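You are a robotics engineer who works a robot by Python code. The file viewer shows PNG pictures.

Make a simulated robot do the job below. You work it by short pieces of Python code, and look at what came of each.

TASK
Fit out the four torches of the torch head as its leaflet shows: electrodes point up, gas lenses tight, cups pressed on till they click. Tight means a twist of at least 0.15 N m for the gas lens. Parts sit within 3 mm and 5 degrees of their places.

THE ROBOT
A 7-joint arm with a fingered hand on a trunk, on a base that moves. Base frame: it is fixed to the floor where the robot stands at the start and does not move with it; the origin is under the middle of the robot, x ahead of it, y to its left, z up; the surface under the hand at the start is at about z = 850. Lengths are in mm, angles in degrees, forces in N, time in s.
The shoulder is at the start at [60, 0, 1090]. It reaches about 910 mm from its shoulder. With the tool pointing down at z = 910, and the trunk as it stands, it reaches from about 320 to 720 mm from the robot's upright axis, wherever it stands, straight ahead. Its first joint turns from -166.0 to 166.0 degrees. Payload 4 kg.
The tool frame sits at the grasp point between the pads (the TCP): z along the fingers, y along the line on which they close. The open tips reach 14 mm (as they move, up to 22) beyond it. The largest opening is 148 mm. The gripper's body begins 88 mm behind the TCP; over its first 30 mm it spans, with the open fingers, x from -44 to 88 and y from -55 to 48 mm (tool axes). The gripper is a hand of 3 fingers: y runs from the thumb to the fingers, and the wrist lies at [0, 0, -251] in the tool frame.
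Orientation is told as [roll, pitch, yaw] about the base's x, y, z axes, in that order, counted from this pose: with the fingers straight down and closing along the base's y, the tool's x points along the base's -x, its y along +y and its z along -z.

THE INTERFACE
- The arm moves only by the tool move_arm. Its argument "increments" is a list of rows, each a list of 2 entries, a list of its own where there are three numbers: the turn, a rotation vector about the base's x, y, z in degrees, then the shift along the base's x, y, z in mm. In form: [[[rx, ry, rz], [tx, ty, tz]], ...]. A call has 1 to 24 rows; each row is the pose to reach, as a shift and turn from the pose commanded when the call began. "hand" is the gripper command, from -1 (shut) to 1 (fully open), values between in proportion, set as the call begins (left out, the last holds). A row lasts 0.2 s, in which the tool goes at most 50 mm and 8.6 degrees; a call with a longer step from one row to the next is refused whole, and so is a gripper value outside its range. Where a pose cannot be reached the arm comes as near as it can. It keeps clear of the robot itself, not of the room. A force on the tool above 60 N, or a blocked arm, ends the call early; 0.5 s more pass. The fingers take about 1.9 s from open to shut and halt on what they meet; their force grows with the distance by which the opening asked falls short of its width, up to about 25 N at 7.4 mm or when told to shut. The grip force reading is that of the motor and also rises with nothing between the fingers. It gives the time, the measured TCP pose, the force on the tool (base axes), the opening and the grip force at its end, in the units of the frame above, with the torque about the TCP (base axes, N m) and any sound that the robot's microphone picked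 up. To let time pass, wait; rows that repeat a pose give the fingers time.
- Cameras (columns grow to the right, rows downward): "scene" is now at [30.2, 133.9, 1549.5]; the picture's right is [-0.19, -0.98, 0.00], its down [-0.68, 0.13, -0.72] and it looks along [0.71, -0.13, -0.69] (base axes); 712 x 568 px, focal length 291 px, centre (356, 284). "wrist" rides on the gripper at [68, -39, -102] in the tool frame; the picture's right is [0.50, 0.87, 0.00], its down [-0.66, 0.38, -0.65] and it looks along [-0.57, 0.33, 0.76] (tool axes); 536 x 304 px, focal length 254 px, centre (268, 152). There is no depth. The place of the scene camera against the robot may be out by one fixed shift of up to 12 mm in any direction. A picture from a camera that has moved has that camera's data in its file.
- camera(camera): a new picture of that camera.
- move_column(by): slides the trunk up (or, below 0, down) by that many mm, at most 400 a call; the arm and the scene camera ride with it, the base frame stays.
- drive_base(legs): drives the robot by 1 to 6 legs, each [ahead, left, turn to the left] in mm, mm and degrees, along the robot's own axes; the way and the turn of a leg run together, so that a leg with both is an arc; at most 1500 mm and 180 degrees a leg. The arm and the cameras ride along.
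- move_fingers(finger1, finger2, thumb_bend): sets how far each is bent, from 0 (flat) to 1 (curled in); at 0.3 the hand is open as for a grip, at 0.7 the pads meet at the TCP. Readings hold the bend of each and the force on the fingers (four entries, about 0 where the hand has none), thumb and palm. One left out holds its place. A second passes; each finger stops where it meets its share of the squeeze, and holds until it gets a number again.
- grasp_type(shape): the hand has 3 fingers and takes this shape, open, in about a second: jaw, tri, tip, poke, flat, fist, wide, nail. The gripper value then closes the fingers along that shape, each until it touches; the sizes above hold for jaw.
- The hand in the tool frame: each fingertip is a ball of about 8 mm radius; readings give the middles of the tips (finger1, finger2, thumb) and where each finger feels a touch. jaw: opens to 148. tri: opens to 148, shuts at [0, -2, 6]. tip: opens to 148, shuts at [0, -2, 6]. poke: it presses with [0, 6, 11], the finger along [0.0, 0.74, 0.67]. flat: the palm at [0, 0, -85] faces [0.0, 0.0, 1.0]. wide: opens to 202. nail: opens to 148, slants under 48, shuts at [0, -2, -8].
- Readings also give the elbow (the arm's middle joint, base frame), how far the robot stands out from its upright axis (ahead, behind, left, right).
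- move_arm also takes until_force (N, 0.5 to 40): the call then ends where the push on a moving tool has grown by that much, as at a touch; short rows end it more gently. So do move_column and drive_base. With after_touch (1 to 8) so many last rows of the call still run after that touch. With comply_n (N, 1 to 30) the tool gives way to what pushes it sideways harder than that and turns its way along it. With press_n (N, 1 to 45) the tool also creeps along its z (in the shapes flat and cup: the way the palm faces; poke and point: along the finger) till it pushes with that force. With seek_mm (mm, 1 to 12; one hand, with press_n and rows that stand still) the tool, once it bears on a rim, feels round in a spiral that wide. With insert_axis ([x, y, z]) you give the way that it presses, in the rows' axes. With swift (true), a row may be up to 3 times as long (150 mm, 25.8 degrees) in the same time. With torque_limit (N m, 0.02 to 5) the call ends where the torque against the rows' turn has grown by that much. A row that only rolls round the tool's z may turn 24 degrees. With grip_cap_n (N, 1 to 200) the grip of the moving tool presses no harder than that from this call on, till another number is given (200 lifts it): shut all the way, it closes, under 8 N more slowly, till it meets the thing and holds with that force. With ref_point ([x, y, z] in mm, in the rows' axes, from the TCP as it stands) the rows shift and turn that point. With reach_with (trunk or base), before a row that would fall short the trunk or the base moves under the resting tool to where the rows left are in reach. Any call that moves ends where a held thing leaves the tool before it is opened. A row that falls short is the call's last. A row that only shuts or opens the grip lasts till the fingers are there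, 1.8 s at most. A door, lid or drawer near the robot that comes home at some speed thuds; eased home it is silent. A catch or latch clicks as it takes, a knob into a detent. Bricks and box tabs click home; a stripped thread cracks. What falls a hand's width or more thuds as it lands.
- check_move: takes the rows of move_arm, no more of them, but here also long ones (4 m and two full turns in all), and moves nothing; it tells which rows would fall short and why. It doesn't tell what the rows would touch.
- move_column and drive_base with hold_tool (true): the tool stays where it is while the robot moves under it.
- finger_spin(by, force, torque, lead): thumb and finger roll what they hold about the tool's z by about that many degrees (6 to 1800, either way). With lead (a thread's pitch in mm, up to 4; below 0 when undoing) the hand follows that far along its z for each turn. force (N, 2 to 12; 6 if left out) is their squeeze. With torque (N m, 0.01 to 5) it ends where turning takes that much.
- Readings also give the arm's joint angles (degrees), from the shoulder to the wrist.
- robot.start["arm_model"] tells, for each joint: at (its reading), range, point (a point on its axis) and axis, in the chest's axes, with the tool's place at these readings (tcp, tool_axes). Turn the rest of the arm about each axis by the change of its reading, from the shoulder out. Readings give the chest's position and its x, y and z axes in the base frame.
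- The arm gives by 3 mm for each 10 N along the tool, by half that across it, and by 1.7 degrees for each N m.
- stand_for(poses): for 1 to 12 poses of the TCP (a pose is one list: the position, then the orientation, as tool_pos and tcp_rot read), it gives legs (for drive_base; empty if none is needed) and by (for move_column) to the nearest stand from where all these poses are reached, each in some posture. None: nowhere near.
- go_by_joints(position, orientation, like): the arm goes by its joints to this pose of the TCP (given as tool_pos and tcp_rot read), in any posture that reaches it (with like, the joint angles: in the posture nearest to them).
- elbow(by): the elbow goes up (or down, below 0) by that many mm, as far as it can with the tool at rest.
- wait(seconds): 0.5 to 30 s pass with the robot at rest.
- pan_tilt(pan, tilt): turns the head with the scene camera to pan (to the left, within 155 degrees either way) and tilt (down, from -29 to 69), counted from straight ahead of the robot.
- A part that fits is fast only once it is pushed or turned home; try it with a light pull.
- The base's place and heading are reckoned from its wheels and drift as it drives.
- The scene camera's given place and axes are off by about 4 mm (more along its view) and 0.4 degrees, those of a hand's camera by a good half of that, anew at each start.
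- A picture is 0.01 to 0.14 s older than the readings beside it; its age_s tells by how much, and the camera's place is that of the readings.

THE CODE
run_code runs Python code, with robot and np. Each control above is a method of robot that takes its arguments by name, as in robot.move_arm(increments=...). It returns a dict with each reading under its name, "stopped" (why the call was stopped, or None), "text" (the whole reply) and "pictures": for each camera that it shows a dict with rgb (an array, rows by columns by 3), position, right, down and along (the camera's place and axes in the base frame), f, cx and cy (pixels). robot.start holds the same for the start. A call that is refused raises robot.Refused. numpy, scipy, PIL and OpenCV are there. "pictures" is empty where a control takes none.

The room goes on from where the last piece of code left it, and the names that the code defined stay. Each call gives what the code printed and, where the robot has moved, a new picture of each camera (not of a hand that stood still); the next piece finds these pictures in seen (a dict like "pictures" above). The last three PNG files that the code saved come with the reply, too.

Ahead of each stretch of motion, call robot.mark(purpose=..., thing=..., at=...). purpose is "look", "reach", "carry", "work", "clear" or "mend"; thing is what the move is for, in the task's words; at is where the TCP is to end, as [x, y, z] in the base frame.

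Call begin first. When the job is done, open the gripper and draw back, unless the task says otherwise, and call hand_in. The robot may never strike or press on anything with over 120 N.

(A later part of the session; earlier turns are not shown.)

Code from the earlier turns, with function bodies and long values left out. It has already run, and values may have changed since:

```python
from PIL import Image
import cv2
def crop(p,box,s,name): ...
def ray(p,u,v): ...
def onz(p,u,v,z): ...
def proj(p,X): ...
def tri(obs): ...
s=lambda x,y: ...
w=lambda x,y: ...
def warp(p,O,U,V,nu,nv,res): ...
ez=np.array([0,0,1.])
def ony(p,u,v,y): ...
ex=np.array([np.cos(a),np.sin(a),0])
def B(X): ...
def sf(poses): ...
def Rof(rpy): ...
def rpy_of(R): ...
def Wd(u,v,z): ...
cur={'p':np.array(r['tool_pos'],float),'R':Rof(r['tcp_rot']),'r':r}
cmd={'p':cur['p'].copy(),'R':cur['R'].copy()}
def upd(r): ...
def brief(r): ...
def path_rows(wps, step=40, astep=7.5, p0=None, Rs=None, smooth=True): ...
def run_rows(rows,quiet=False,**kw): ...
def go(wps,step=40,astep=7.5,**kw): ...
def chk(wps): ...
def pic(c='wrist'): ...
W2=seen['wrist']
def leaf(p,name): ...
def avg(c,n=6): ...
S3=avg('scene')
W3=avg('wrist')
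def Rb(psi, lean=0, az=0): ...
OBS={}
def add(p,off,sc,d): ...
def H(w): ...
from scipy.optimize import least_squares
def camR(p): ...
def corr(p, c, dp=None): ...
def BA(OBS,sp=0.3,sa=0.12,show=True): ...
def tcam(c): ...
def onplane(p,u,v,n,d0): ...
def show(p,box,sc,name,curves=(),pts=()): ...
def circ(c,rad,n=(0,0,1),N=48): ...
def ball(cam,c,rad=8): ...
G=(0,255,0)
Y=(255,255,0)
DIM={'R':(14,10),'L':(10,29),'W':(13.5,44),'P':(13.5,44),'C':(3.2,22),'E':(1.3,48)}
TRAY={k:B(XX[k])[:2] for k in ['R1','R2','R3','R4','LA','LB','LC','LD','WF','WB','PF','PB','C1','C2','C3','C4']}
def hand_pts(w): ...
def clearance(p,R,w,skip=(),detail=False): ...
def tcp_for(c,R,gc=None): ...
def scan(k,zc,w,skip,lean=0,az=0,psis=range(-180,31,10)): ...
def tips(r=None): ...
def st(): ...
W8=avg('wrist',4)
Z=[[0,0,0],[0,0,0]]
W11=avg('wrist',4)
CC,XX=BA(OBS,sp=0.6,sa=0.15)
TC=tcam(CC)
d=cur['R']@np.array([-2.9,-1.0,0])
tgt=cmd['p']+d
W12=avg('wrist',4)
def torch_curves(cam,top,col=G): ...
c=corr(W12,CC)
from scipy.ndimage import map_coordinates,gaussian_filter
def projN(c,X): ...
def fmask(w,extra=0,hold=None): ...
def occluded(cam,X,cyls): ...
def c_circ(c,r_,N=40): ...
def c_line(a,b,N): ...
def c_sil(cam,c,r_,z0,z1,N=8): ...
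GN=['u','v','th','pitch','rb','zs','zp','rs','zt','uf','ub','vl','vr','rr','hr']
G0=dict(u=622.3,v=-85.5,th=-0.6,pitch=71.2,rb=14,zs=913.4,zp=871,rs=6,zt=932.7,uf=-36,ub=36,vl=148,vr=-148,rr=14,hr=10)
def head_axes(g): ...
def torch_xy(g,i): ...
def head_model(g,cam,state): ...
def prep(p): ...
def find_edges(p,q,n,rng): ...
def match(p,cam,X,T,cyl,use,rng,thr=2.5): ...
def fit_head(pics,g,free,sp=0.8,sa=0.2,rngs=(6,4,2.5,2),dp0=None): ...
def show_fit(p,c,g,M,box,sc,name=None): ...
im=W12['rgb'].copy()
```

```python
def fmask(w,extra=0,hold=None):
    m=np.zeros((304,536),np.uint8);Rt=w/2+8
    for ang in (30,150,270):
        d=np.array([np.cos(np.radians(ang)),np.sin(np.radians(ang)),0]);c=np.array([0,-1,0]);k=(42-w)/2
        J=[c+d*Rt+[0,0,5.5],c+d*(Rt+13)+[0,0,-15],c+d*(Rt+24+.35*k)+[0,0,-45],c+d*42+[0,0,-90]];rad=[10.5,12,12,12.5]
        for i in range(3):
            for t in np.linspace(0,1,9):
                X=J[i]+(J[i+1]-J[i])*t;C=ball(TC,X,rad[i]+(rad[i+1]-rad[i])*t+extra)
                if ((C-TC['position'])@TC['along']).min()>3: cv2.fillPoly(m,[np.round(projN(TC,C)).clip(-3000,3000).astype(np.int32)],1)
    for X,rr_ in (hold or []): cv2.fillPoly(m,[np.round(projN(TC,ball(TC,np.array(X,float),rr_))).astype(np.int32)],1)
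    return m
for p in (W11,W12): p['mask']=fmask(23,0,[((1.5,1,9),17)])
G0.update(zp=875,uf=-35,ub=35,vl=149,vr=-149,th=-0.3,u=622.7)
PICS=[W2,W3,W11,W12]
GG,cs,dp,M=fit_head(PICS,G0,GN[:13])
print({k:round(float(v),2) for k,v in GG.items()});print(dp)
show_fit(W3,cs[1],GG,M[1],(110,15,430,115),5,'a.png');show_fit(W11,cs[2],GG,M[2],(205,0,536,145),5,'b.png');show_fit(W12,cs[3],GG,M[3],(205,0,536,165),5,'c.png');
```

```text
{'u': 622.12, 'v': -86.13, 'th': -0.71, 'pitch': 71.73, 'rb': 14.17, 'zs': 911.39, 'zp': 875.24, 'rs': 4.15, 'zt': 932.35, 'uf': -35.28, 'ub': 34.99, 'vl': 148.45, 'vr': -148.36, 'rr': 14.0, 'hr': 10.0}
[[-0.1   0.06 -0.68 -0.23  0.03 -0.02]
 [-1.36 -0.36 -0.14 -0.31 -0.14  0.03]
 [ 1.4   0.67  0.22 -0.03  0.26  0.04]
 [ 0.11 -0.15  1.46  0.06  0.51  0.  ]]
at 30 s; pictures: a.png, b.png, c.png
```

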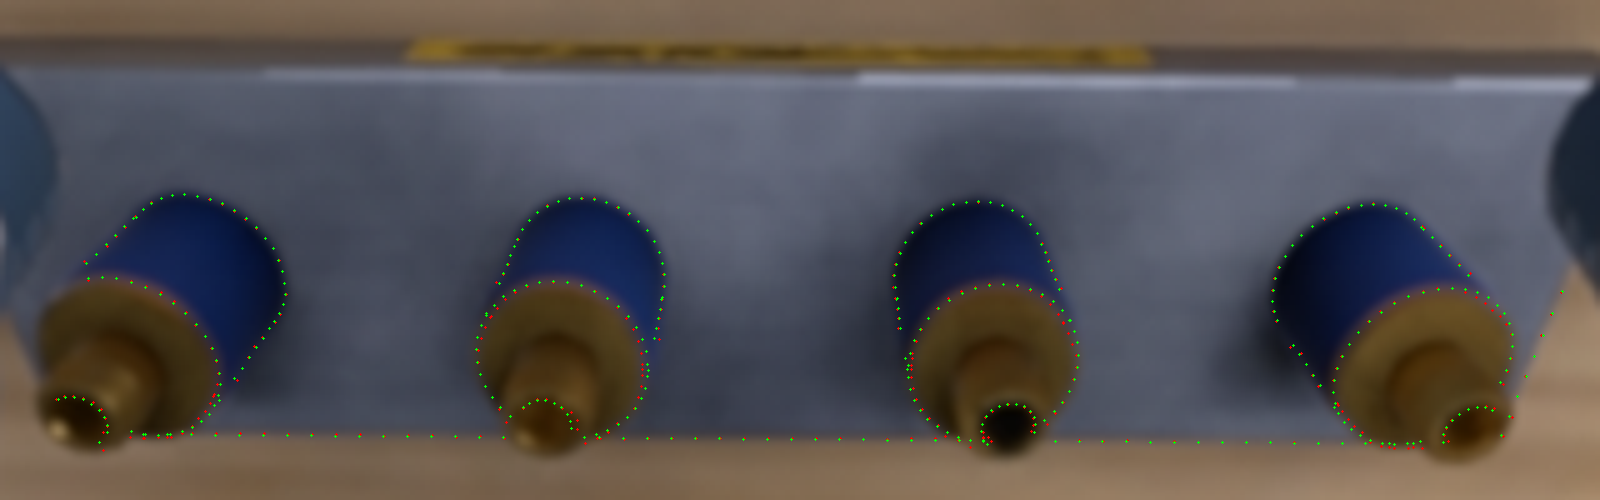

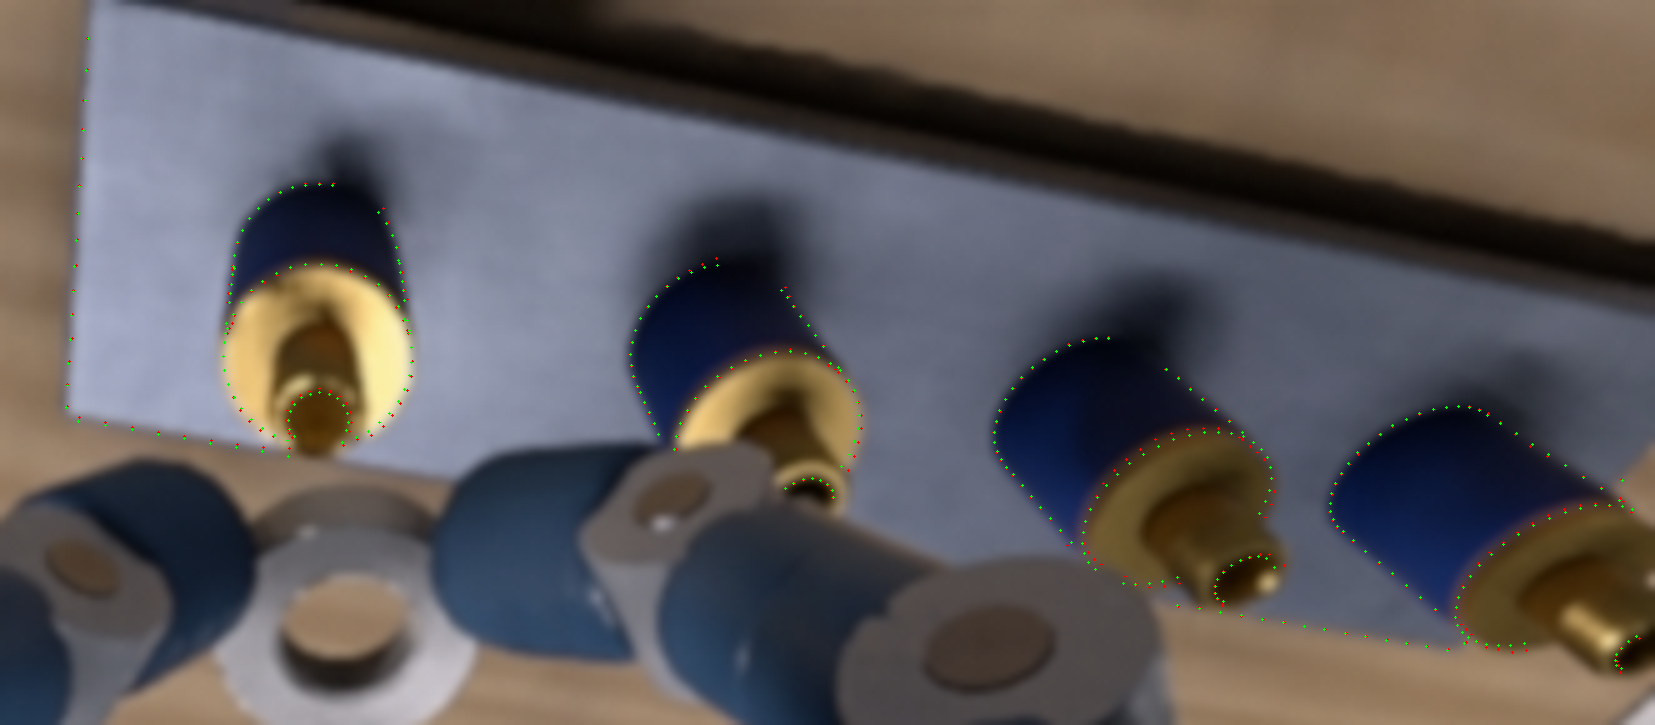

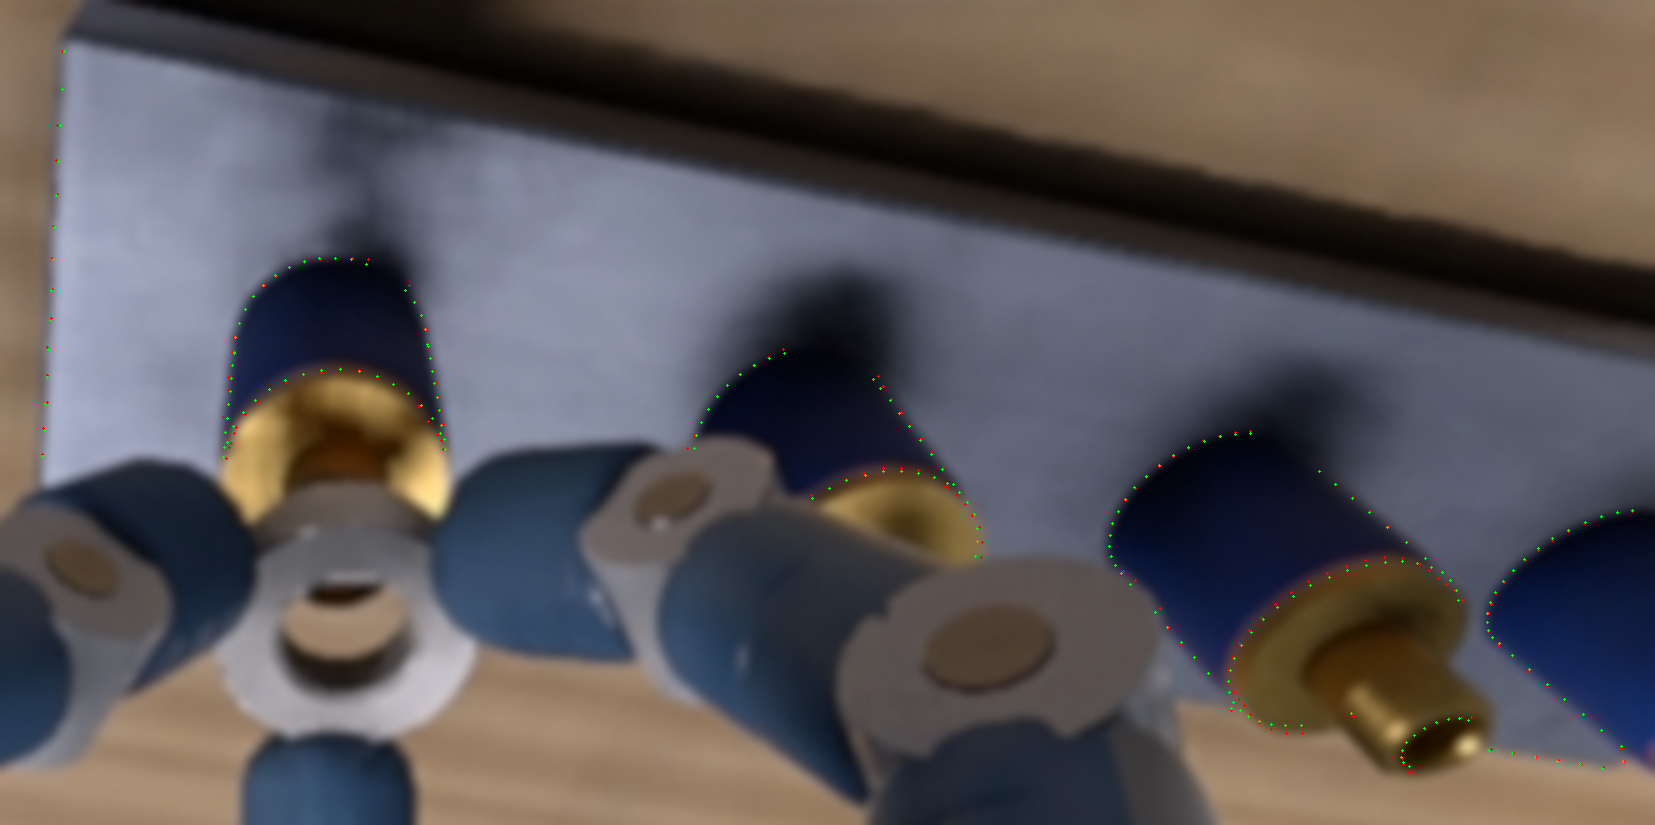

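```python
from scipy.sparse import lil_matrix
def joint(hp,g,free,OBS,sp=0.6,sa=0.15,rngs=(4,2.5,2),skip=('T1','T2','T3','T4','S1')):
    global CC,TC
    keys=[k for k,o in OBS.items() if len(o)>1 and k not in skip];pics=list(hp)
    for k in keys:
        for p,u,v in OBS[k]:
            if not any(p is q for q in pics): pics.append(p)
    ix=lambda p:[i for i,q in enumerate(pics) if q is p][0]
    nf=len(free);n1=6+nf;n0=n1+6*len(pics)
    x=np.concatenate([CC[:6],[g[k] for k in free]]+[p.get('dp',np.zeros(6)) for p in pics]+[tri(OBS[k])[0] for k in keys]);x0=x.copy()
    O2=[(ix(p),j,u,v,1.0 if k[0]=='E' or k[:2]=='tr' else 0.35) for j,k in enumerate(keys) for p,u,v in OBS[k]]
    def un(x): return {**g,**dict(zip(free,x[6:n1]))},[corr(p,np.r_[x[:6],0],x[n1+6*i:n1+6*i+6]) for i,p in enumerate(pics)]
    for rng in rngs:
        gg,cs=un(x);M=[match(p,c,*head_model(gg,c,p['state']),rng) for p,c in zip(hp,cs)]
        def res(x):
            gg,cs=un(x);e=[]
            for p,c,(idx,q,n,wt) in zip(hp,cs,M):
                X=head_model(gg,c,p['state'])[0][idx];e.append(((projN(c,X)-q)*n).sum(1)*wt/(0.25*rng+0.3))
            e+=[(proj(cs[i],x[n0+3*j:n0+3*j+3])-[u,v])/sg for i,j,u,v,sg in O2]
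            d=x[n1:n0].reshape(-1,6);e+=[(d[:,:3]/sp).ravel(),(d[:,3:]/sa).ravel(),(x[6:n1]-x0[6:n1])/10,x[:3]/2.0,x[3:6]/0.3]
            return np.concatenate(e)
        x=least_squares(res,x,loss='soft_l1',max_nfev=12).x
    gg,cs=un(x);CC=np.r_[x[:6],0];TC=tcam(CC)
    for i,p in enumerate(pics): p['dp']=x[n1+6*i:n1+6*i+6].copy();p['cam']=cs[i];print(p['dp'])
    print('CC',CC,{k:round(float(v),2) for k,v in gg.items()})
    return gg,{k:x[n0+3*j:n0+3*j+3] for j,k in enumerate(keys)}
for p,d_ in zip(PICS,dp): p['dp']=d_
GG,XX=joint(PICS,GG,GN[:13],OBS)
for k in XX: print(k,B(XX[k]),end='; ')
def cam2w(c,Xt):
    # a point in the tool frame -> the world, through the fitted camera
    Rt_=np.array([TC['right'],TC['down'],TC['along']]);Rc=np.array([c['right'],c['down'],c['along']])
    return c['position']+Rc.T@(Rt_@(np.array(Xt,float)-TC['position']))
def w2t(c,X):
    Rt_=np.array([TC['right'],TC['down'],TC['along']]);Rc=np.array([c['right'],c['down'],c['along']])
    return TC['position']+Rt_.T@(Rc@(np.array(X,float)-c['position']))
rt=w2t(W8['cam'],XX['R1']);print('\nring on tray in tool',rt)
rh=onz(TC,274.2,127.0,rt[2]);print('in hand',rh,'world',B(cam2w(W12['cam'],rh)),'torch',B(torch_xy(GG,0)))
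```

```text
[ 0.04  0.04 -0.1  -0.08  0.02  0.01]
[-0.35 -0.18 -0.27 -0.15 -0.08 -0.03]
[ 0.78  0.44  0.16 -0.09 -0.05 -0.  ]
[-0.44 -0.29  1.32 -0.01  0.15 -0.04]
[ 0.68  0.79 -0.21  0.07  0.09  0.12]
[ 0.02 -0.52  0.02  0.09 -0.02 -0.11]
[-0.39 -0.04  0.59 -0.02 -0.06 -0.08]
[ 0.1  -0.51 -0.24 -0.02  0.03  0.08]
[-0.1   0.49 -0.46 -0.02 -0.02  0.06]
CC [-1.85  0.89  0.65 -0.17 -0.02  0.03  0.  ] {'u': 622.6, 'v': -86.15, 'th': -0.63, 'pitch': 71.82, 'rb': 14.17, 'zs': 911.01, 'zp': 874.71, 'rs': 4.16, 'zt': 931.97, 'uf': -34.91, 'ub': 35.13, 'vl': 148.73, 'vr': -148.36, 'rr': 14.0, 'hr': 10.0}
R1 [806.84  -8.69 879.71]; R2 [878.44 -47.78 879.89]; R3 [910.85 -92.06 880.13]; R4 [915.65  -3.21 877.95]; LA [776.74 -60.94 899.49]; LB [ 790.55 -162.49  899.68]; LC [ 895.38 -166.77  899.23]; LD [966.39   6.97 896.54]; WF [ 801.9  -103.54  914.09]; WB [956.9  -42.98 914.37]; PF [867.3   -8.54 914.58]; PB [959.2  -96.95 914.87]; trFL [759.13  16.37 870.17]; trFR [ 763.46 -191.92  870.49]; trBR [1020.42 -186.18  871.89]; trBL [1018.65   22.73  869.87]; E4t [ 990.56 -156.93  918.5 ]; E3t [ 989.62 -107.3   917.21]; E2t [989.42 -58.03 916.89]; E1t [981.87  -9.07 921.98]; E4b [ 991.39 -157.32  872.25]; C1 [838.87 -11.77 891.9 ]; C4 [ 842.11 -161.25  892.12]; C2 [840.39 -61.83 891.37]; C3 [ 841.07 -111.52  892.35]; 
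ring on tray in tool [ 1.13 -2.18  7.05]
in hand [0.7  1.24 7.05] world [624.33  20.99 945.6 ] torch [623.79  21.57   0.  ]
at 30 s; pictures: none, as the robot has not moved
```

```python
def ring_curves(cam,top,ax=(0,0,1),h=10):
    ax=np.array(ax,float);top=np.array(top,float)
    return [(cam,circ(top,14.1,ax),G),(cam,circ(top,7,ax),G),(cam,circ(top+h*ax,14.1,ax),Y),(cam,circ(top+h*ax,7,ax),Y)]
T1=torch_xy(GG,0)+ez*GG['zt']
Image.fromarray(np.hstack([show(W8,(235,85,310,160),10,None,ring_curves(TC,rt)),show(W12,(235,85,310,160),10,None,ring_curves(TC,rh)+[(W12['cam'],circ(T1,5.7),(255,0,0))])])).save('a.png')
```

```text
at 30 s; pictures: a.png
```

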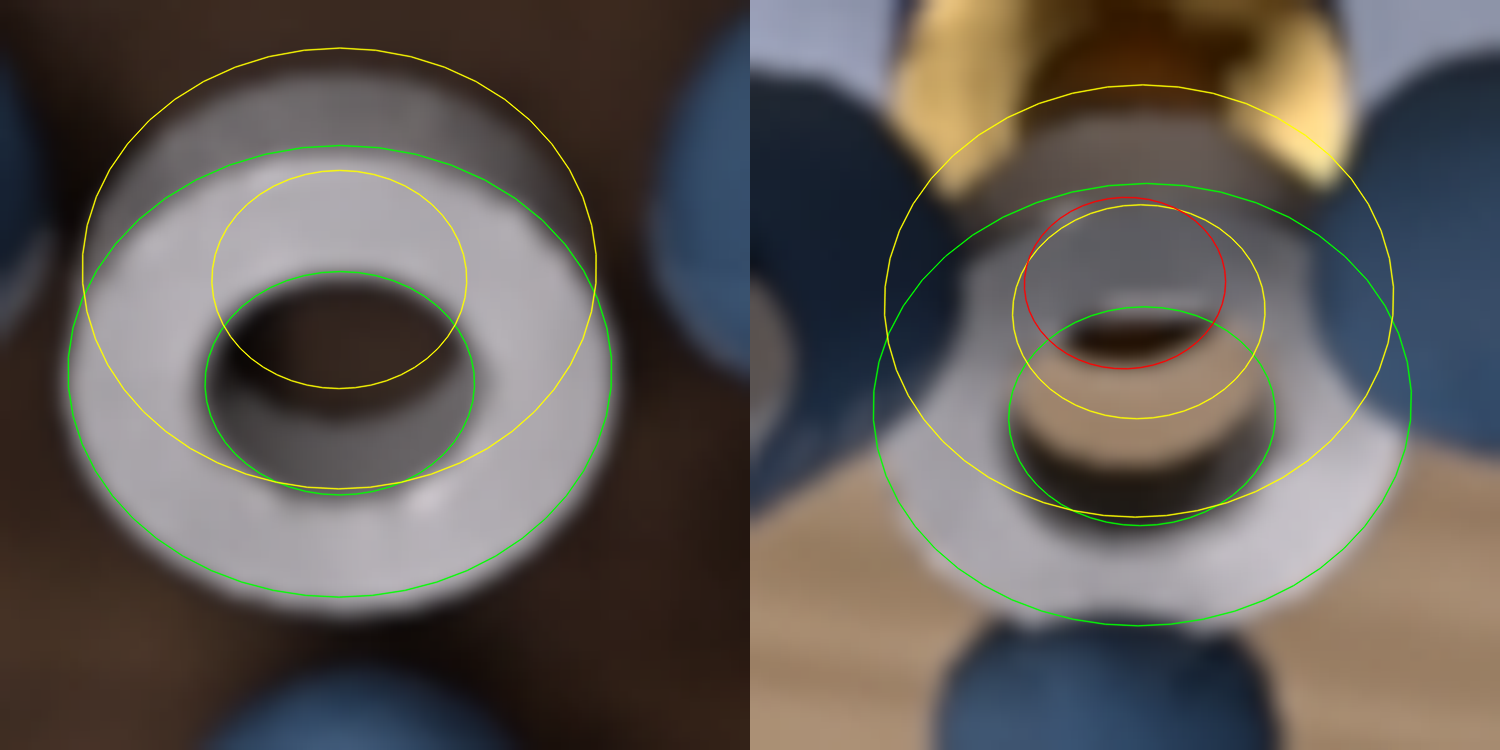

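```python
def guard(d,dz_list,f=3,**kw):
    rows=[[[0,0,0],(np.array(d,float)+[0,0,-z]).tolist()] for z in dz_list]
    c0=cmd['p'].copy();R_=cmd['R'].copy()
    r=run_rows(rows,until_force=f,**kw)
    if r['stopped']:
        cmd['p'][:2]=(c0+d)[:2];cmd['R']=R_
    return r
robot.mark(purpose="carry",thing="first insulator ring",at=[*cmd['p'][:2],927])
r=guard(Wd(0.8,0.3,0),[1,2.5,4,5.5,7,9,12,15,18,21,23,24.5,26,27.5,29],3);st();W13=avg('wrist',3)
show(W13,(210,50,350,180),8,'a.png');
```

```text
t 33.7 pos [608.6, 131.3, 927.4] rot [0.3, 0.1, 170.1] F [-0.7, 0.3, 2.6] M [0.01, -0.04, 0.03] w 22.1 gf 7.6 stop stopped in row 14: the force on the tool changed by as much as was asked; the commanded pose now lies on the row's line, as far along as the tool got
    touch: [[11.8, 7.2, 7.3], [-10.3, 8.0, 5.5], [0.6, -11.6, 6.1]]
    joints allow a turn about the tool's z of: [110.0, -350.0]
    stopped in row 14: the force on the tool changed by as much as was asked; the commanded pose now lies on the row's line, as far along as the tool got
  bench [622.15  23.62 927.4 ] cmd [622.92  23.63 927.4 ] tips [[17.3, 9.7, 5.2], [-16.1, 10.0, 4.9], [0.2, -16.9, 5.7]] centre [0.53 1.69 5.27] dia 21.2 ff [8.4, 5.6, 0.0, 0.0, 6.6, 0.1] J [-55.3, 26.4, -53.9, 122.3, 29.9, 45.5, 92.4]
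at 34 s; pictures: scene, wrist, a.png
```

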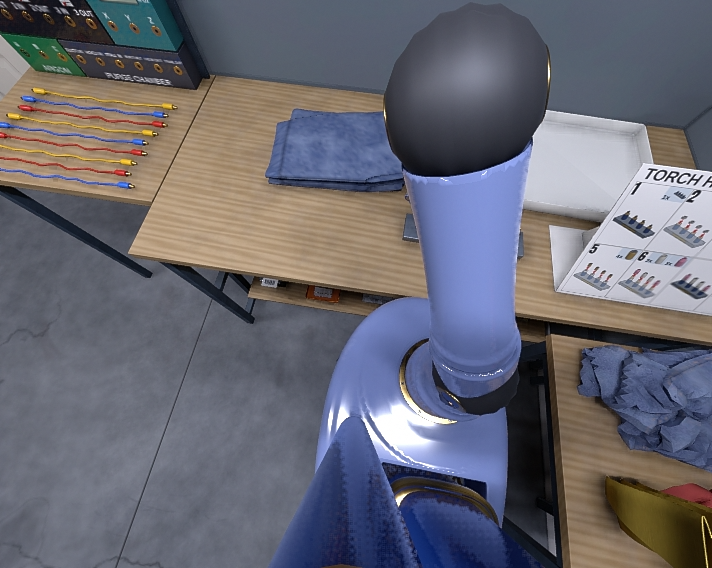

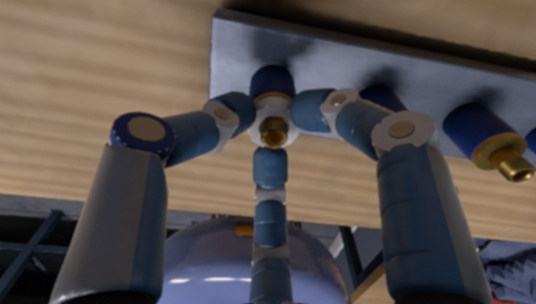

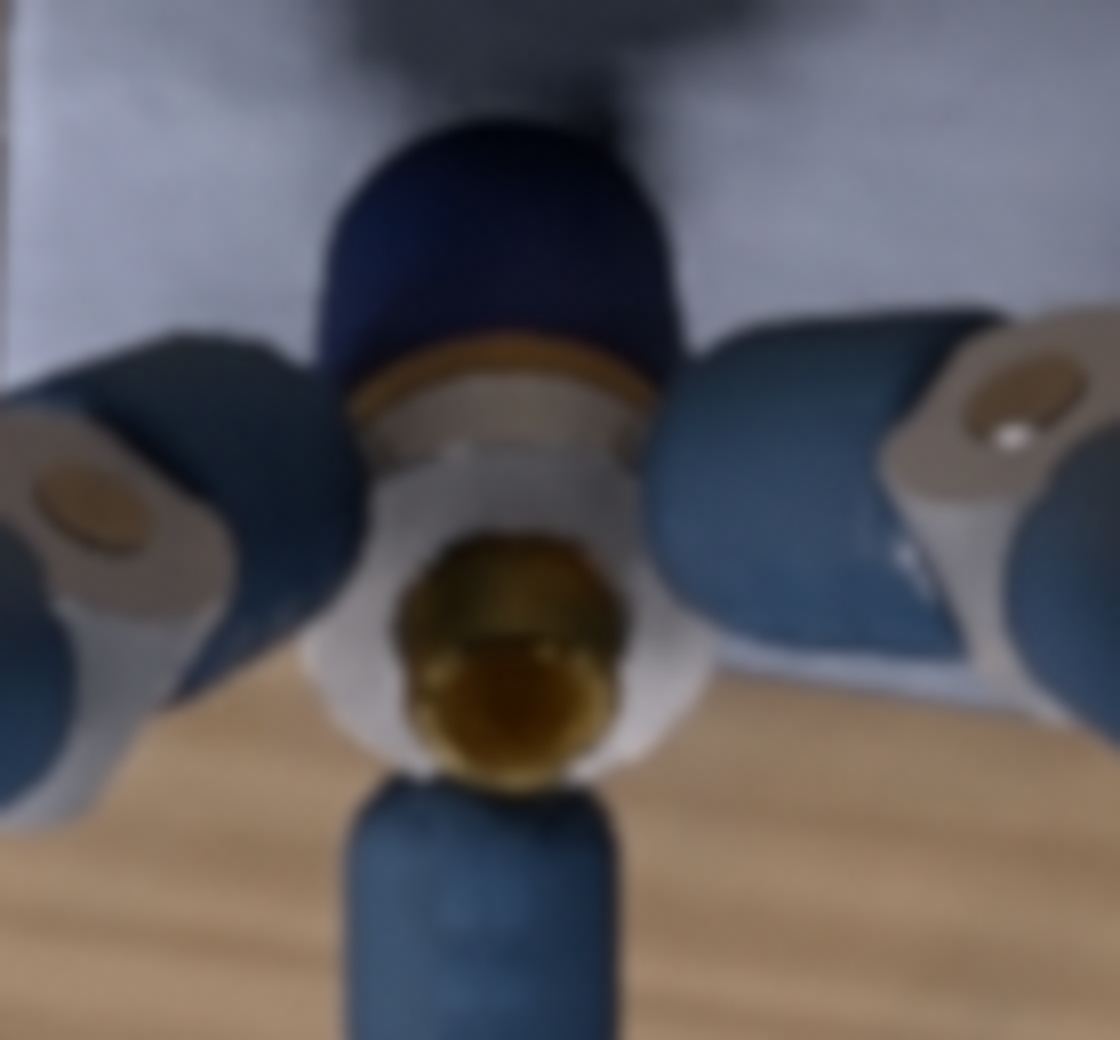

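```python
robot.mark(purpose="clear",thing="first insulator ring",at=[*cmd['p'][:2],975])
r=run_rows([Z],hand=H(37),quiet=True);brief(r)
r=run_rows([[[0,0,0],[0,0,z]] for z in (8,25,48)]);st();W14=avg('wrist',4)
def gam(p,g=0.7):
    q=dict(p);q['rgb']=255*(np.asarray(p['rgb'],float)/255)**g;return q
Image.fromarray(np.vstack([show(gam(p),(160,y,350,y+55),8,None) for p,y in((W11,170),(W12,190),(W13,205))])).save('a.png')
show(W14,(210,30,350,140),8,'b.png');
```

```text
t 34.9 pos [609.2, 129.5, 926.3] rot [0.2, 0.0, 170.1] F [0.0, 0.0, -0.5] M [0.0, 0.01, 0.03] w 36.5 gf 0.2 stop None
    mean force: [0.0, -0.11, 1.27]
    joints allow a turn about the tool's z of: [110.0, -350.0]
t 36.0 pos [608.4, 130.3, 974.8] rot [0.1, 0.1, 170.2] F [0.6, -0.5, -0.1] M [0.02, -0.01, 0.01] w 37.0 gf 0.1 stop None
    joints allow a turn about the tool's z of: [110.0, -290.0]
  bench [621.78  22.67 974.8 ] cmd [622.92  23.63 975.4 ] tips [[23.6, 13.4, 5.7], [-22.6, 13.4, 6.2], [-0.4, -27.0, 6.4]] centre [ 0.5  -0.21  6.1 ] dia 37.6 ff [0.1, 0.1, 0.0, 0.1, 0.1, 0.0] J [-60.7, 20.6, -59.6, 119.5, 22.5, 51.9, 98.4]
at 36 s; pictures: scene, wrist, a.png, b.png
```

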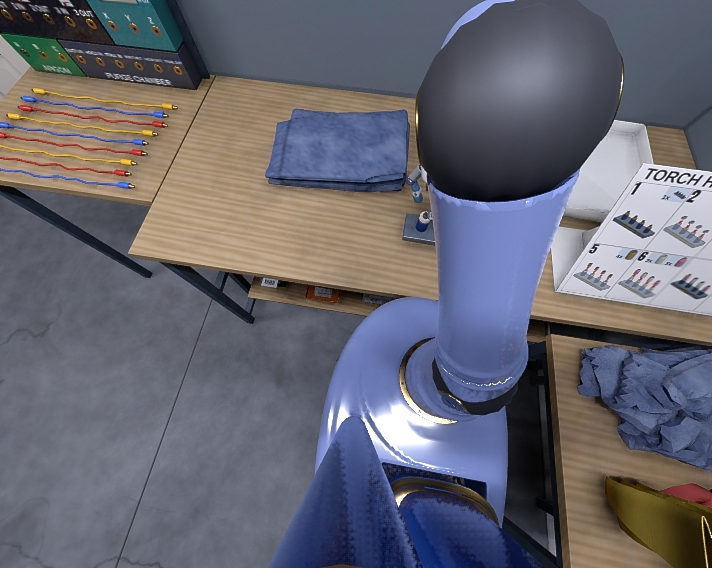

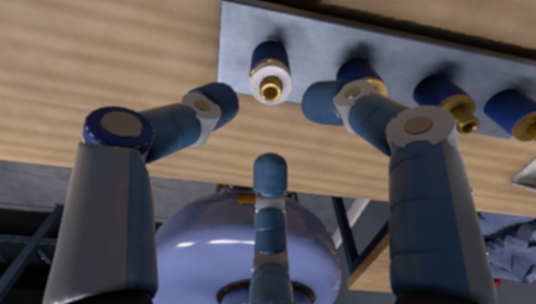

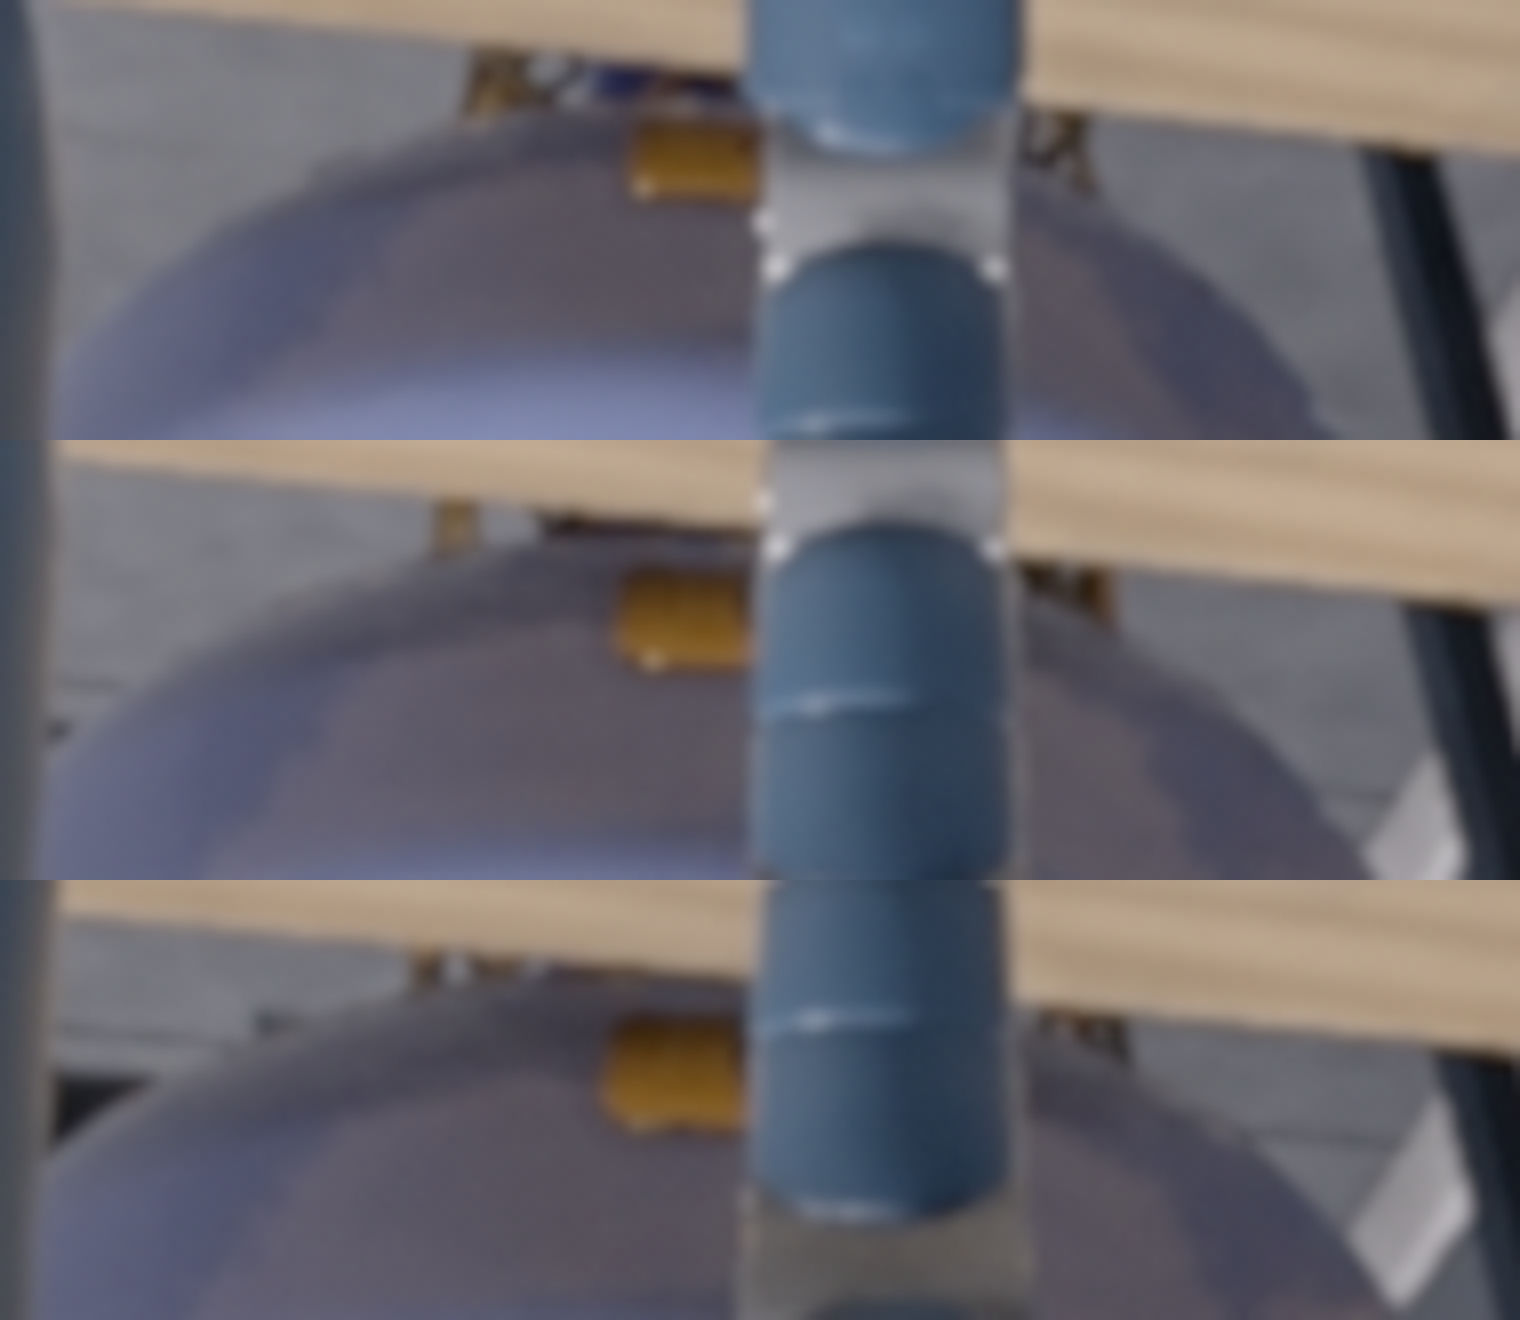

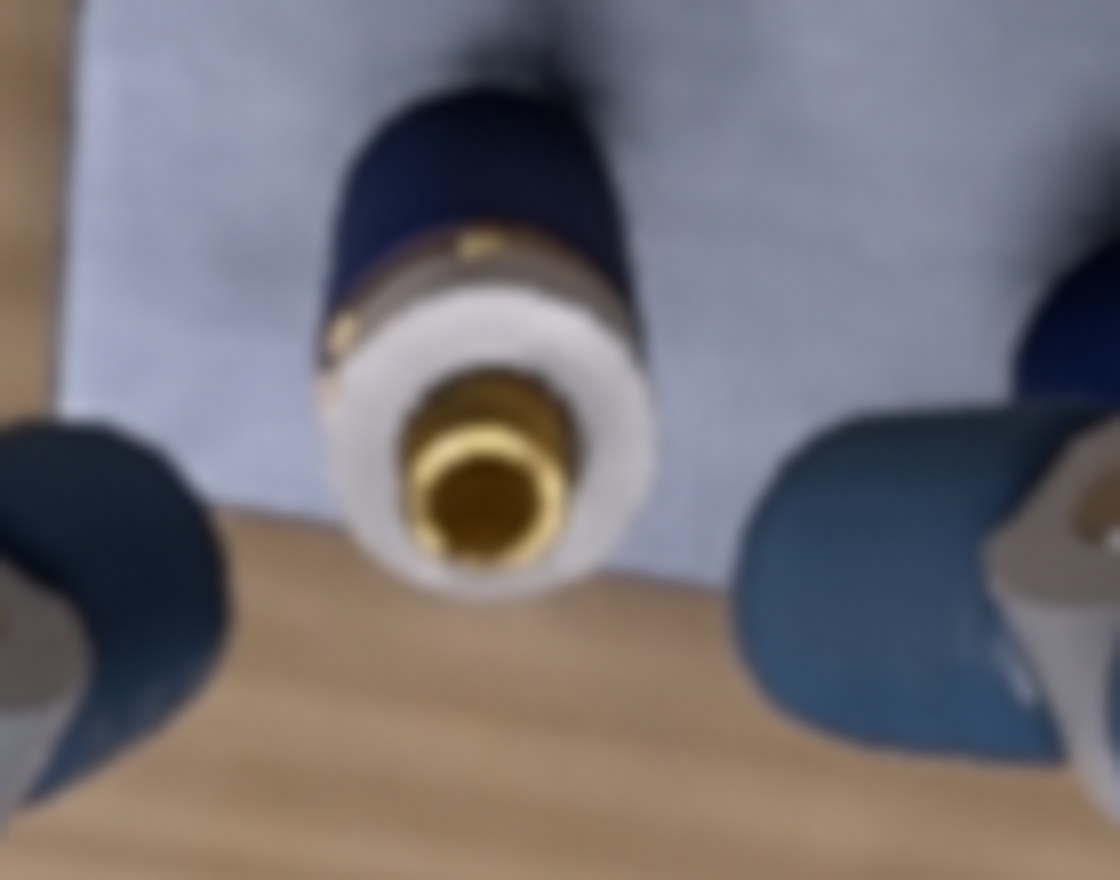

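```python
cc=[W11['cam'],W12['cam'],corr(W13,CC)]
for nm,px in (('badge top',[(240,193.75),(240,217.9),(238.1,236)]),('badge low',[(238.75,185.6),(237.75,206.3),(236.5,222.5)]),('sil',[(245,182.9),(245,201.6),(245,216.7)]),('edge',[(200,173.6),(200,195.1),(200,211.6)])):
    X,e=tri([(c,*q) for c,q in zip(cc,px)]);print(nm,B(X),e)
for c,q in zip(cc,[(245,182.9),(245,201.6),(245,216.7)]):
    o,d=ray(c,*q);print([ (u,round(float((o+d*(u-o@ex)/(d@ex))[2]))) for u in (433,410,390,360,330,300)])
for c,q in zip(cc,[(200,173.6),(200,195.1),(200,211.6)]): print(B(onz(c,*q,850)))
# silhouettes fitted by a rounded puck
sil=[(cc[0],150+x/7,160+y/7) for x,y in[(125,380),(200,315),(300,245),(400,205),(520,172),(650,158),(1030,243),(1130,315),(1220,420),(1280,530),(1310,660),(1317,760),(1300,880),(1250,1000)]]
sil+=[(cc[2],160+x/8,205+(y-880)/8) for x,y in[(55,1155),(160,1090),(300,1030),(450,988),(1130,1080),(1250,1150),(1350,1240)]]
sil+=[(S3,300+x/5,280+y/5) for x,y in[(78,940),(95,730),(130,560),(185,400),(260,275),(340,178),(440,110),(570,83),(700,105),(800,165),(860,222),(1030,660),(1040,800),(1035,1000),(1022,1150)]]
ch=np.array(cur['r']['chest position']);chx=np.array(cur['r']['chest axes'][0]);chy=np.array(cur['r']['chest axes'][1])
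def sdf(X,q):
    x0,a_,b_,n_,zc,hz,m_=q;x=(X-ch)@chx-x0;y=(X-ch)@chy;rho=(np.abs(np.maximum(x,0)/a_)**n_+np.abs(y/b_)**n_)**(1/n_)
    return (rho**m_+np.abs((X[:,2]-zc)/hz)**m_)**(1/m_)-1
def resq(q):
    e=[]
    for c,u,v in sil:
        o,d=ray(c,u,v);X=o+np.arange(150,1000,3.)[:,None]*d;e.append(sdf(X,q).min()*100)
    return e
for z0 in(820,860):
    s_=least_squares(resq,[-50,270,200,2.2,z0,80,3],bounds=([-200,100,100,1.5,700,20,1.8],[100,500,300,4,950,200,8]));print(s_.x,np.std(s_.fun),'front',s_.x[0]+s_.x[1],'bottom',s_.x[4]-s_.x[5],'top',s_.x[4]+s_.x[5])
print(B(ch))
```

```text
badge top [432.94  26.18 873.47] [0.45, 1.59, 1.14]
badge low [416.81  29.17 845.14] [0.12, 0.87, 0.97]
sil [402.24  18.78 825.14] [0.65, 0.71, 0.07]
edge [442.21  78.38 852.93] [5.19, 1.4, 3.86]
[(433, 853), (410, 832), (390, 814), (360, 787), (330, 760), (300, 733)]
[(433, 849), (410, 831), (390, 816), (360, 792), (330, 769), (300, 746)]
[(433, 846), (410, 831), (390, 817), (360, 796), (330, 776), (300, 755)]
[438.15  84.23 850.  ]
[438.1   77.58 850.  ]
[439.54  75.02 850.  ]
[-194.74  411.95  204.37    2.95  837.06   42.87    1.8 ] 9.880062445229276 front 217.2110735295438 bottom 794.191791758406 top 879.926408415628
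[-199.56  418.79  204.42    2.96  838.28   22.88    1.85] 9.811863710591913 front 219.22050023556645 bottom 815.4021855087302 top 861.1653733733782
[ 195.56  -36.92 1089.8 ]
at 36 s; pictures: none, as the robot has not moved
```

```python
robot.mark(purpose="reach",thing="parts in the tray's back rows",at=(cur['p']+[0,0,64]).tolist())
r=robot.move_column(by=64);upd(r);cmd['p']=cmd['p']+[0,0,64];brief(r);print(r['chest position'],r['trunk travel left (down, up)'])
W15=avg('wrist',3)
for u in (860,880,900,930,960,990):
    p=Wd(u,-60,950);print(u,sf([[*p,0,0,-80]]))
```

```text
t 37.3 pos [609.6, 129.6, 1038.9] rot [0.2, 0.1, 170.1] F [0.1, 0.3, 0.3] M [0.0, -0.03, 0.0] w 37.0 gf 0.0 stop None
[199.7, -3.4, 1153.0] [-589.0, 1.0]
860 legs: [[75.0, 0.0, 0.0]] by: 0.0
880 legs: [[75.0, 0.0, 0.0]] by: 0.0
900 legs: [[75.0, 0.0, 0.0]] by: 0.0
930 legs: [[75.0, 0.0, 0.0]] by: 0.0
960 legs: None by: None
990 legs: None by: None
at 37 s; pictures: scene, wrist
```

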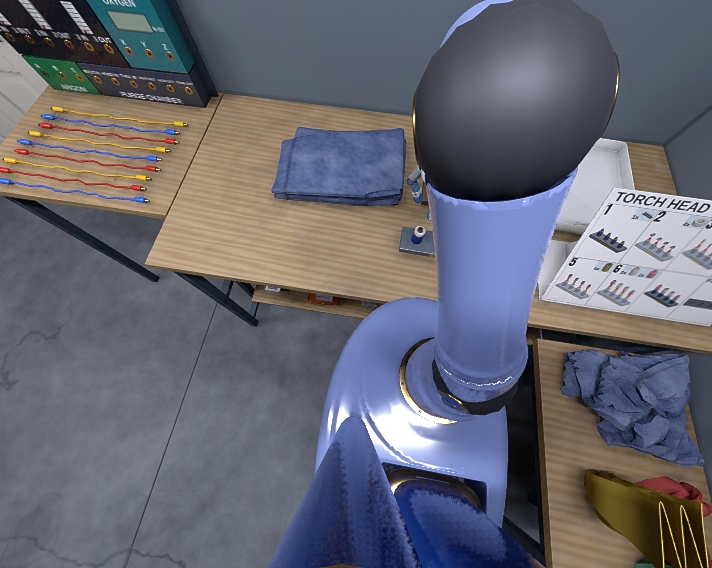

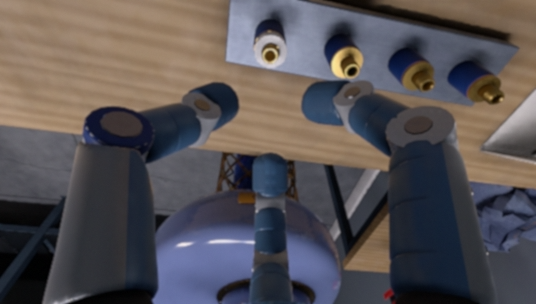

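```python
W15['state']=[1,0,0,0];W15['mask']=fmask(37)
robot.mark(purpose="reach",thing="parts in the tray's back rows",at=(cur['p']+80*ex).tolist())
p_old=cur['p'].copy()
r=robot.drive_base(legs=[[80,0,0]]);upd(r);brief(r);print(r['robot x, y, heading'],r['chest position'],r['chest axes'],B(cur['p']))
cmd['p']=cur['p'].copy();cmd['R']=cur['R'].copy()
W16=avg('wrist',4);W16['state']=[1,0,0,0];W16['mask']=fmask(37)
g_,cs,dp,M=fit_head([W15,W16],GG,[],sp=2,sa=0.3,rngs=(8,5,3,2));print(dp)
show_fit(W16,cs[1],GG,M[1],(150,30,500,200),4,'a.png');
```

```text
t 39.0 pos [689.0, 145.1, 1038.9] rot [0.2, 0.1, 170.1] F [-0.7, -0.6, -0.6] M [0.0, -0.01, -0.02] w 37.0 gf 0.1 stop None
[280.3, 11.8, 10.1] [278.2, 11.1, 1153.1] [[0.9849, 0.1734, 0.0003], [-0.1734, 0.9849, -0.0001], [-0.0003, 0.0001, 1.0]] [ 703.73   23.25 1038.9 ]
[[-0.   -0.66 -0.52 -0.15  0.03  0.11]
 [-0.98  0.27 -2.06 -0.21  0.15  0.37]]
at 39 s; pictures: scene, wrist, a.png
```

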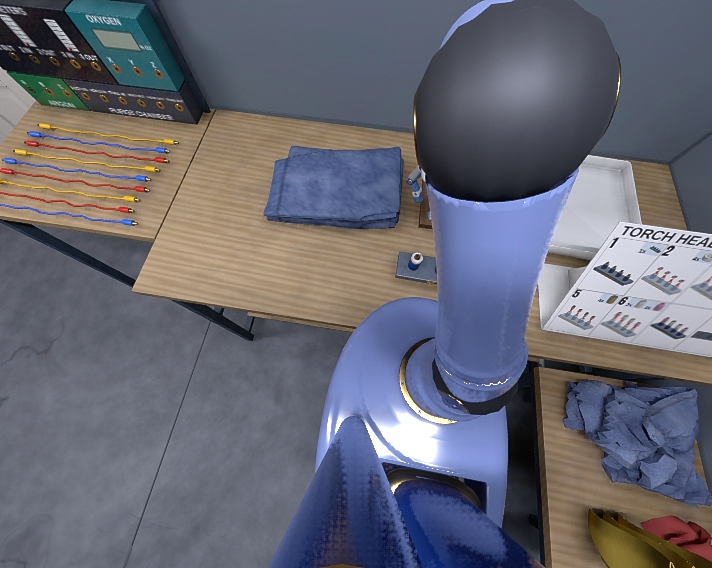

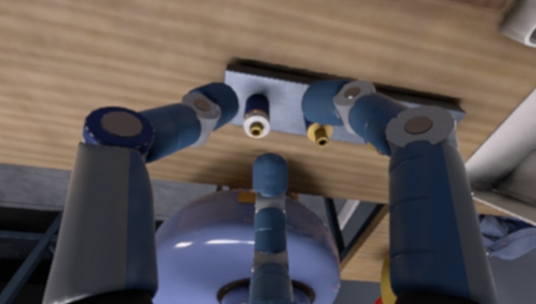

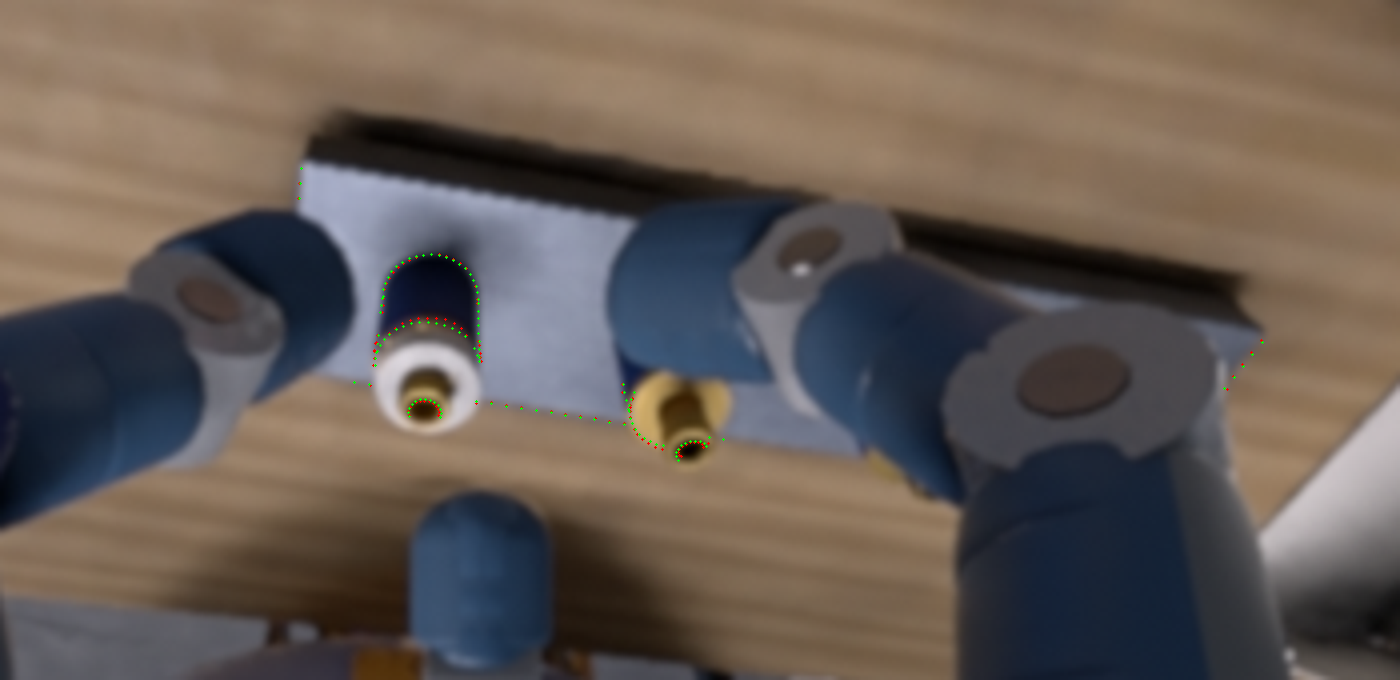

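```python
ZT=870.3
for k in TRAY:
    if k in XX: TRAY[k]=B(XX[k])[:2]
TRAY.pop('R1');TRAY.update(E1=np.array([988.5,-8.8]),E2=np.array([989.4,-58]),E3=np.array([990,-107.4]),E4=np.array([991,-157.2]))
DIM['R']=(14.1,8.5)
def hand_pts(w):
    Rt=w/2+8;out=[]
    for ang in (30,150,270):
        d=np.array([np.cos(np.radians(ang)),np.sin(np.radians(ang)),0]);c=np.array([0,-0.7,0]);k=(42-w)/2
        J=[c+d*Rt+[0,0,5.7],c+d*(Rt+13)+[0,0,-14],c+d*(Rt+24+.3*k)+[0,0,-45],c+d*42+[0,0,-90]];rad=[8.5,9.7,10,12]
        for i in range(3):
            for t in np.linspace(0,1,7): out.append([*(J[i]+(J[i+1]-J[i])*t),rad[i]+(rad[i+1]-rad[i])*t])
    return np.array(out)
GC=np.array([0.2,-0.5,5.8])
done=[]
for k in ['R2','R3','R4']:
    scan(k,ZT+8.5,34,done,psis=range(-200,-79,5));done.append(k)
# part models: z up from the part's foot; circles (r,z,which), silhouettes (r,z0,z1)
PM={'R':dict(c=[(14.1,8.3,'all'),(7.3,8.3,'all'),(14.0,0.2,'near')],s=[],h=8.3)}
def part_model(m,cam,foot,ax):
    ax=ax/np.linalg.norm(ax);rel=cam['position']-foot;e1=rel-ax*(rel@ax);D=np.linalg.norm(e1);e1/=D;e2=np.cross(ax,e1);X=[];T=[]
    for r_,z,wh in m['c']:
        lim={'all':(-180,171),'near':(-65,65),'far':(110,250)}[wh];t=np.radians(np.linspace(*lim,int(np.clip((lim[1]-lim[0])/360*r_*4,7,40))))
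        X.append(foot+ax*z+r_*(np.cos(t)[:,None]*e1+np.sin(t)[:,None]*e2));T.append(-np.sin(t)[:,None]*e1+np.cos(t)[:,None]*e2)
    for r_,z0,z1 in m['s']:
        da=np.arccos(r_/D)
        for s_ in(1,-1):
            q=foot+r_*(np.cos(da)*e1+s_*np.sin(da)*e2);a_,b_=c_line(q+ax*z0,q+ax*z1,max(3,int((z1-z0)/1.2)));X.append(a_);T.append(b_)
    X=np.vstack(X);return X,np.vstack(T),None,np.ones(len(X),bool)
def fit_part(p,cam,m,foot,ax0=(0,0,1),sig=(5,5,.01,.001,.001),rngs=(7,4,2.5,2),piv=0,thr=2.5):
    foot=np.array(foot,float);ax0=np.array(ax0,float);x=np.zeros(5);sig=np.array(sig,float)
    def un(x):
        a_=ax0+np.r_[np.radians(x[3:]),0];a_/=np.linalg.norm(a_);return foot+ax0*piv+x[:3]-a_*piv,a_
    for rng in rngs:
        M=match(p,cam,*part_model(m,cam,*un(x)),rng,thr);idx,q,n,wt=M
        def res(x): return np.r_[((projN(cam,part_model(m,cam,*un(x))[0][idx])-q)*n).sum(1)*wt/(0.25*rng+0.1),x/sig]
        x=least_squares(res,x,loss='cauchy',x_scale=np.minimum(sig,1)).x
    f_,a_=un(x);return f_,a_,(projN(cam,part_model(m,cam,f_,a_)[0]),q)
def dots(p,box,sc,D,name=None,curves=(),g=1):
    im=show(gam(p,g),box,sc,None,curves)
    for a,b in D:
        for q in b: cv2.circle(im,tuple(np.round((q-box[:2])*sc).astype(int).tolist()),1,(255,0,0),-1)
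        for q in a: cv2.circle(im,tuple(np.round((q-box[:2])*sc).astype(int).tolist()),1,G,-1)
    if name: Image.fromarray(im).save(name)
    return im
W8['mask']=fmask(37);f_,a_,D1=fit_part(W8,W8['cam'],PM['R'],Wd(806.8,-8.7,ZT));print(B(f_),w2t(W8['cam'],f_))
W12b=dict(W12);W12b['mask']=fmask(23,-1.5);f_,a_,D2=fit_part(W12b,TC,PM['R'],[0.7,1.5,15.5],(0,0,-1),sig=(3,3,.7,6,6),piv=7);print(f_,a_)
Image.fromarray(np.hstack([dots(W8,(235,85,310,160),10,[D1]),dots(W12,(235,85,310,160),10,[D2])])).save('a.png')
```

```text
R2 -200:-3.4C2 -195:-5.4C2 -190:-6.1C2 -185:-8.9PF -180:-12.3PF -175:-15.8PF -170:-19.3PF -165:-22.6PF -160:-20.1PF -155:-16.6PF -150:-13.1PF -145:-9.6PF -140:-6.3PF -135:-3.0PF -130:0.2PF -125:3.2PF -120:6.1PF -115:8.8PF -110:7.9R4 -105:7.3R4 -100:6.5R3 -95:4.7C2 -90:1.7C2 -85:-1.2C2 -80:-3.8C2
R3 -200:8.2WB -195:7.5PB -190:4.0PB -185:0.4PB -180:-3.5PB -175:-7.3PB -170:-11.0PB -165:-14.6PB -160:-17.5PB -155:-18.5PB -150:-16.6PB -145:-13.4PB -140:-9.7PB -135:-6.0PB -130:-2.1PB -125:1.6PB -120:4.4WB -115:2.0WB -110:0.3WB -105:-0.5WB -100:-0.3WB -95:0.7WB -90:2.6WB -85:5.2WB -80:8.3WB
R4 -200:-18.1PF -195:-15.2PF -190:-11.7PF -185:-7.9PF -180:-5.1WB -175:-2.0WB -170:1.5WB -165:4.8LD -160:1.7LD -155:-1.0LD -150:-3.2LD -145:-4.9LD -140:-5.6LD -135:-5.4LD -130:-4.1LD -125:-2.1LD -120:0.3LD -115:1.8PF -110:-2.0PF -105:-5.9PF -100:-9.7PF -95:-13.4PF -90:-16.8PF -85:-18.9PF -80:-17.9PF
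[807.24  -9.76 870.3 ] [ 0.24 -1.5  16.46]
[-0.22  1.33 15.49] [ 0.04  0.05 -1.  ]
at 39 s; pictures: a.png
```

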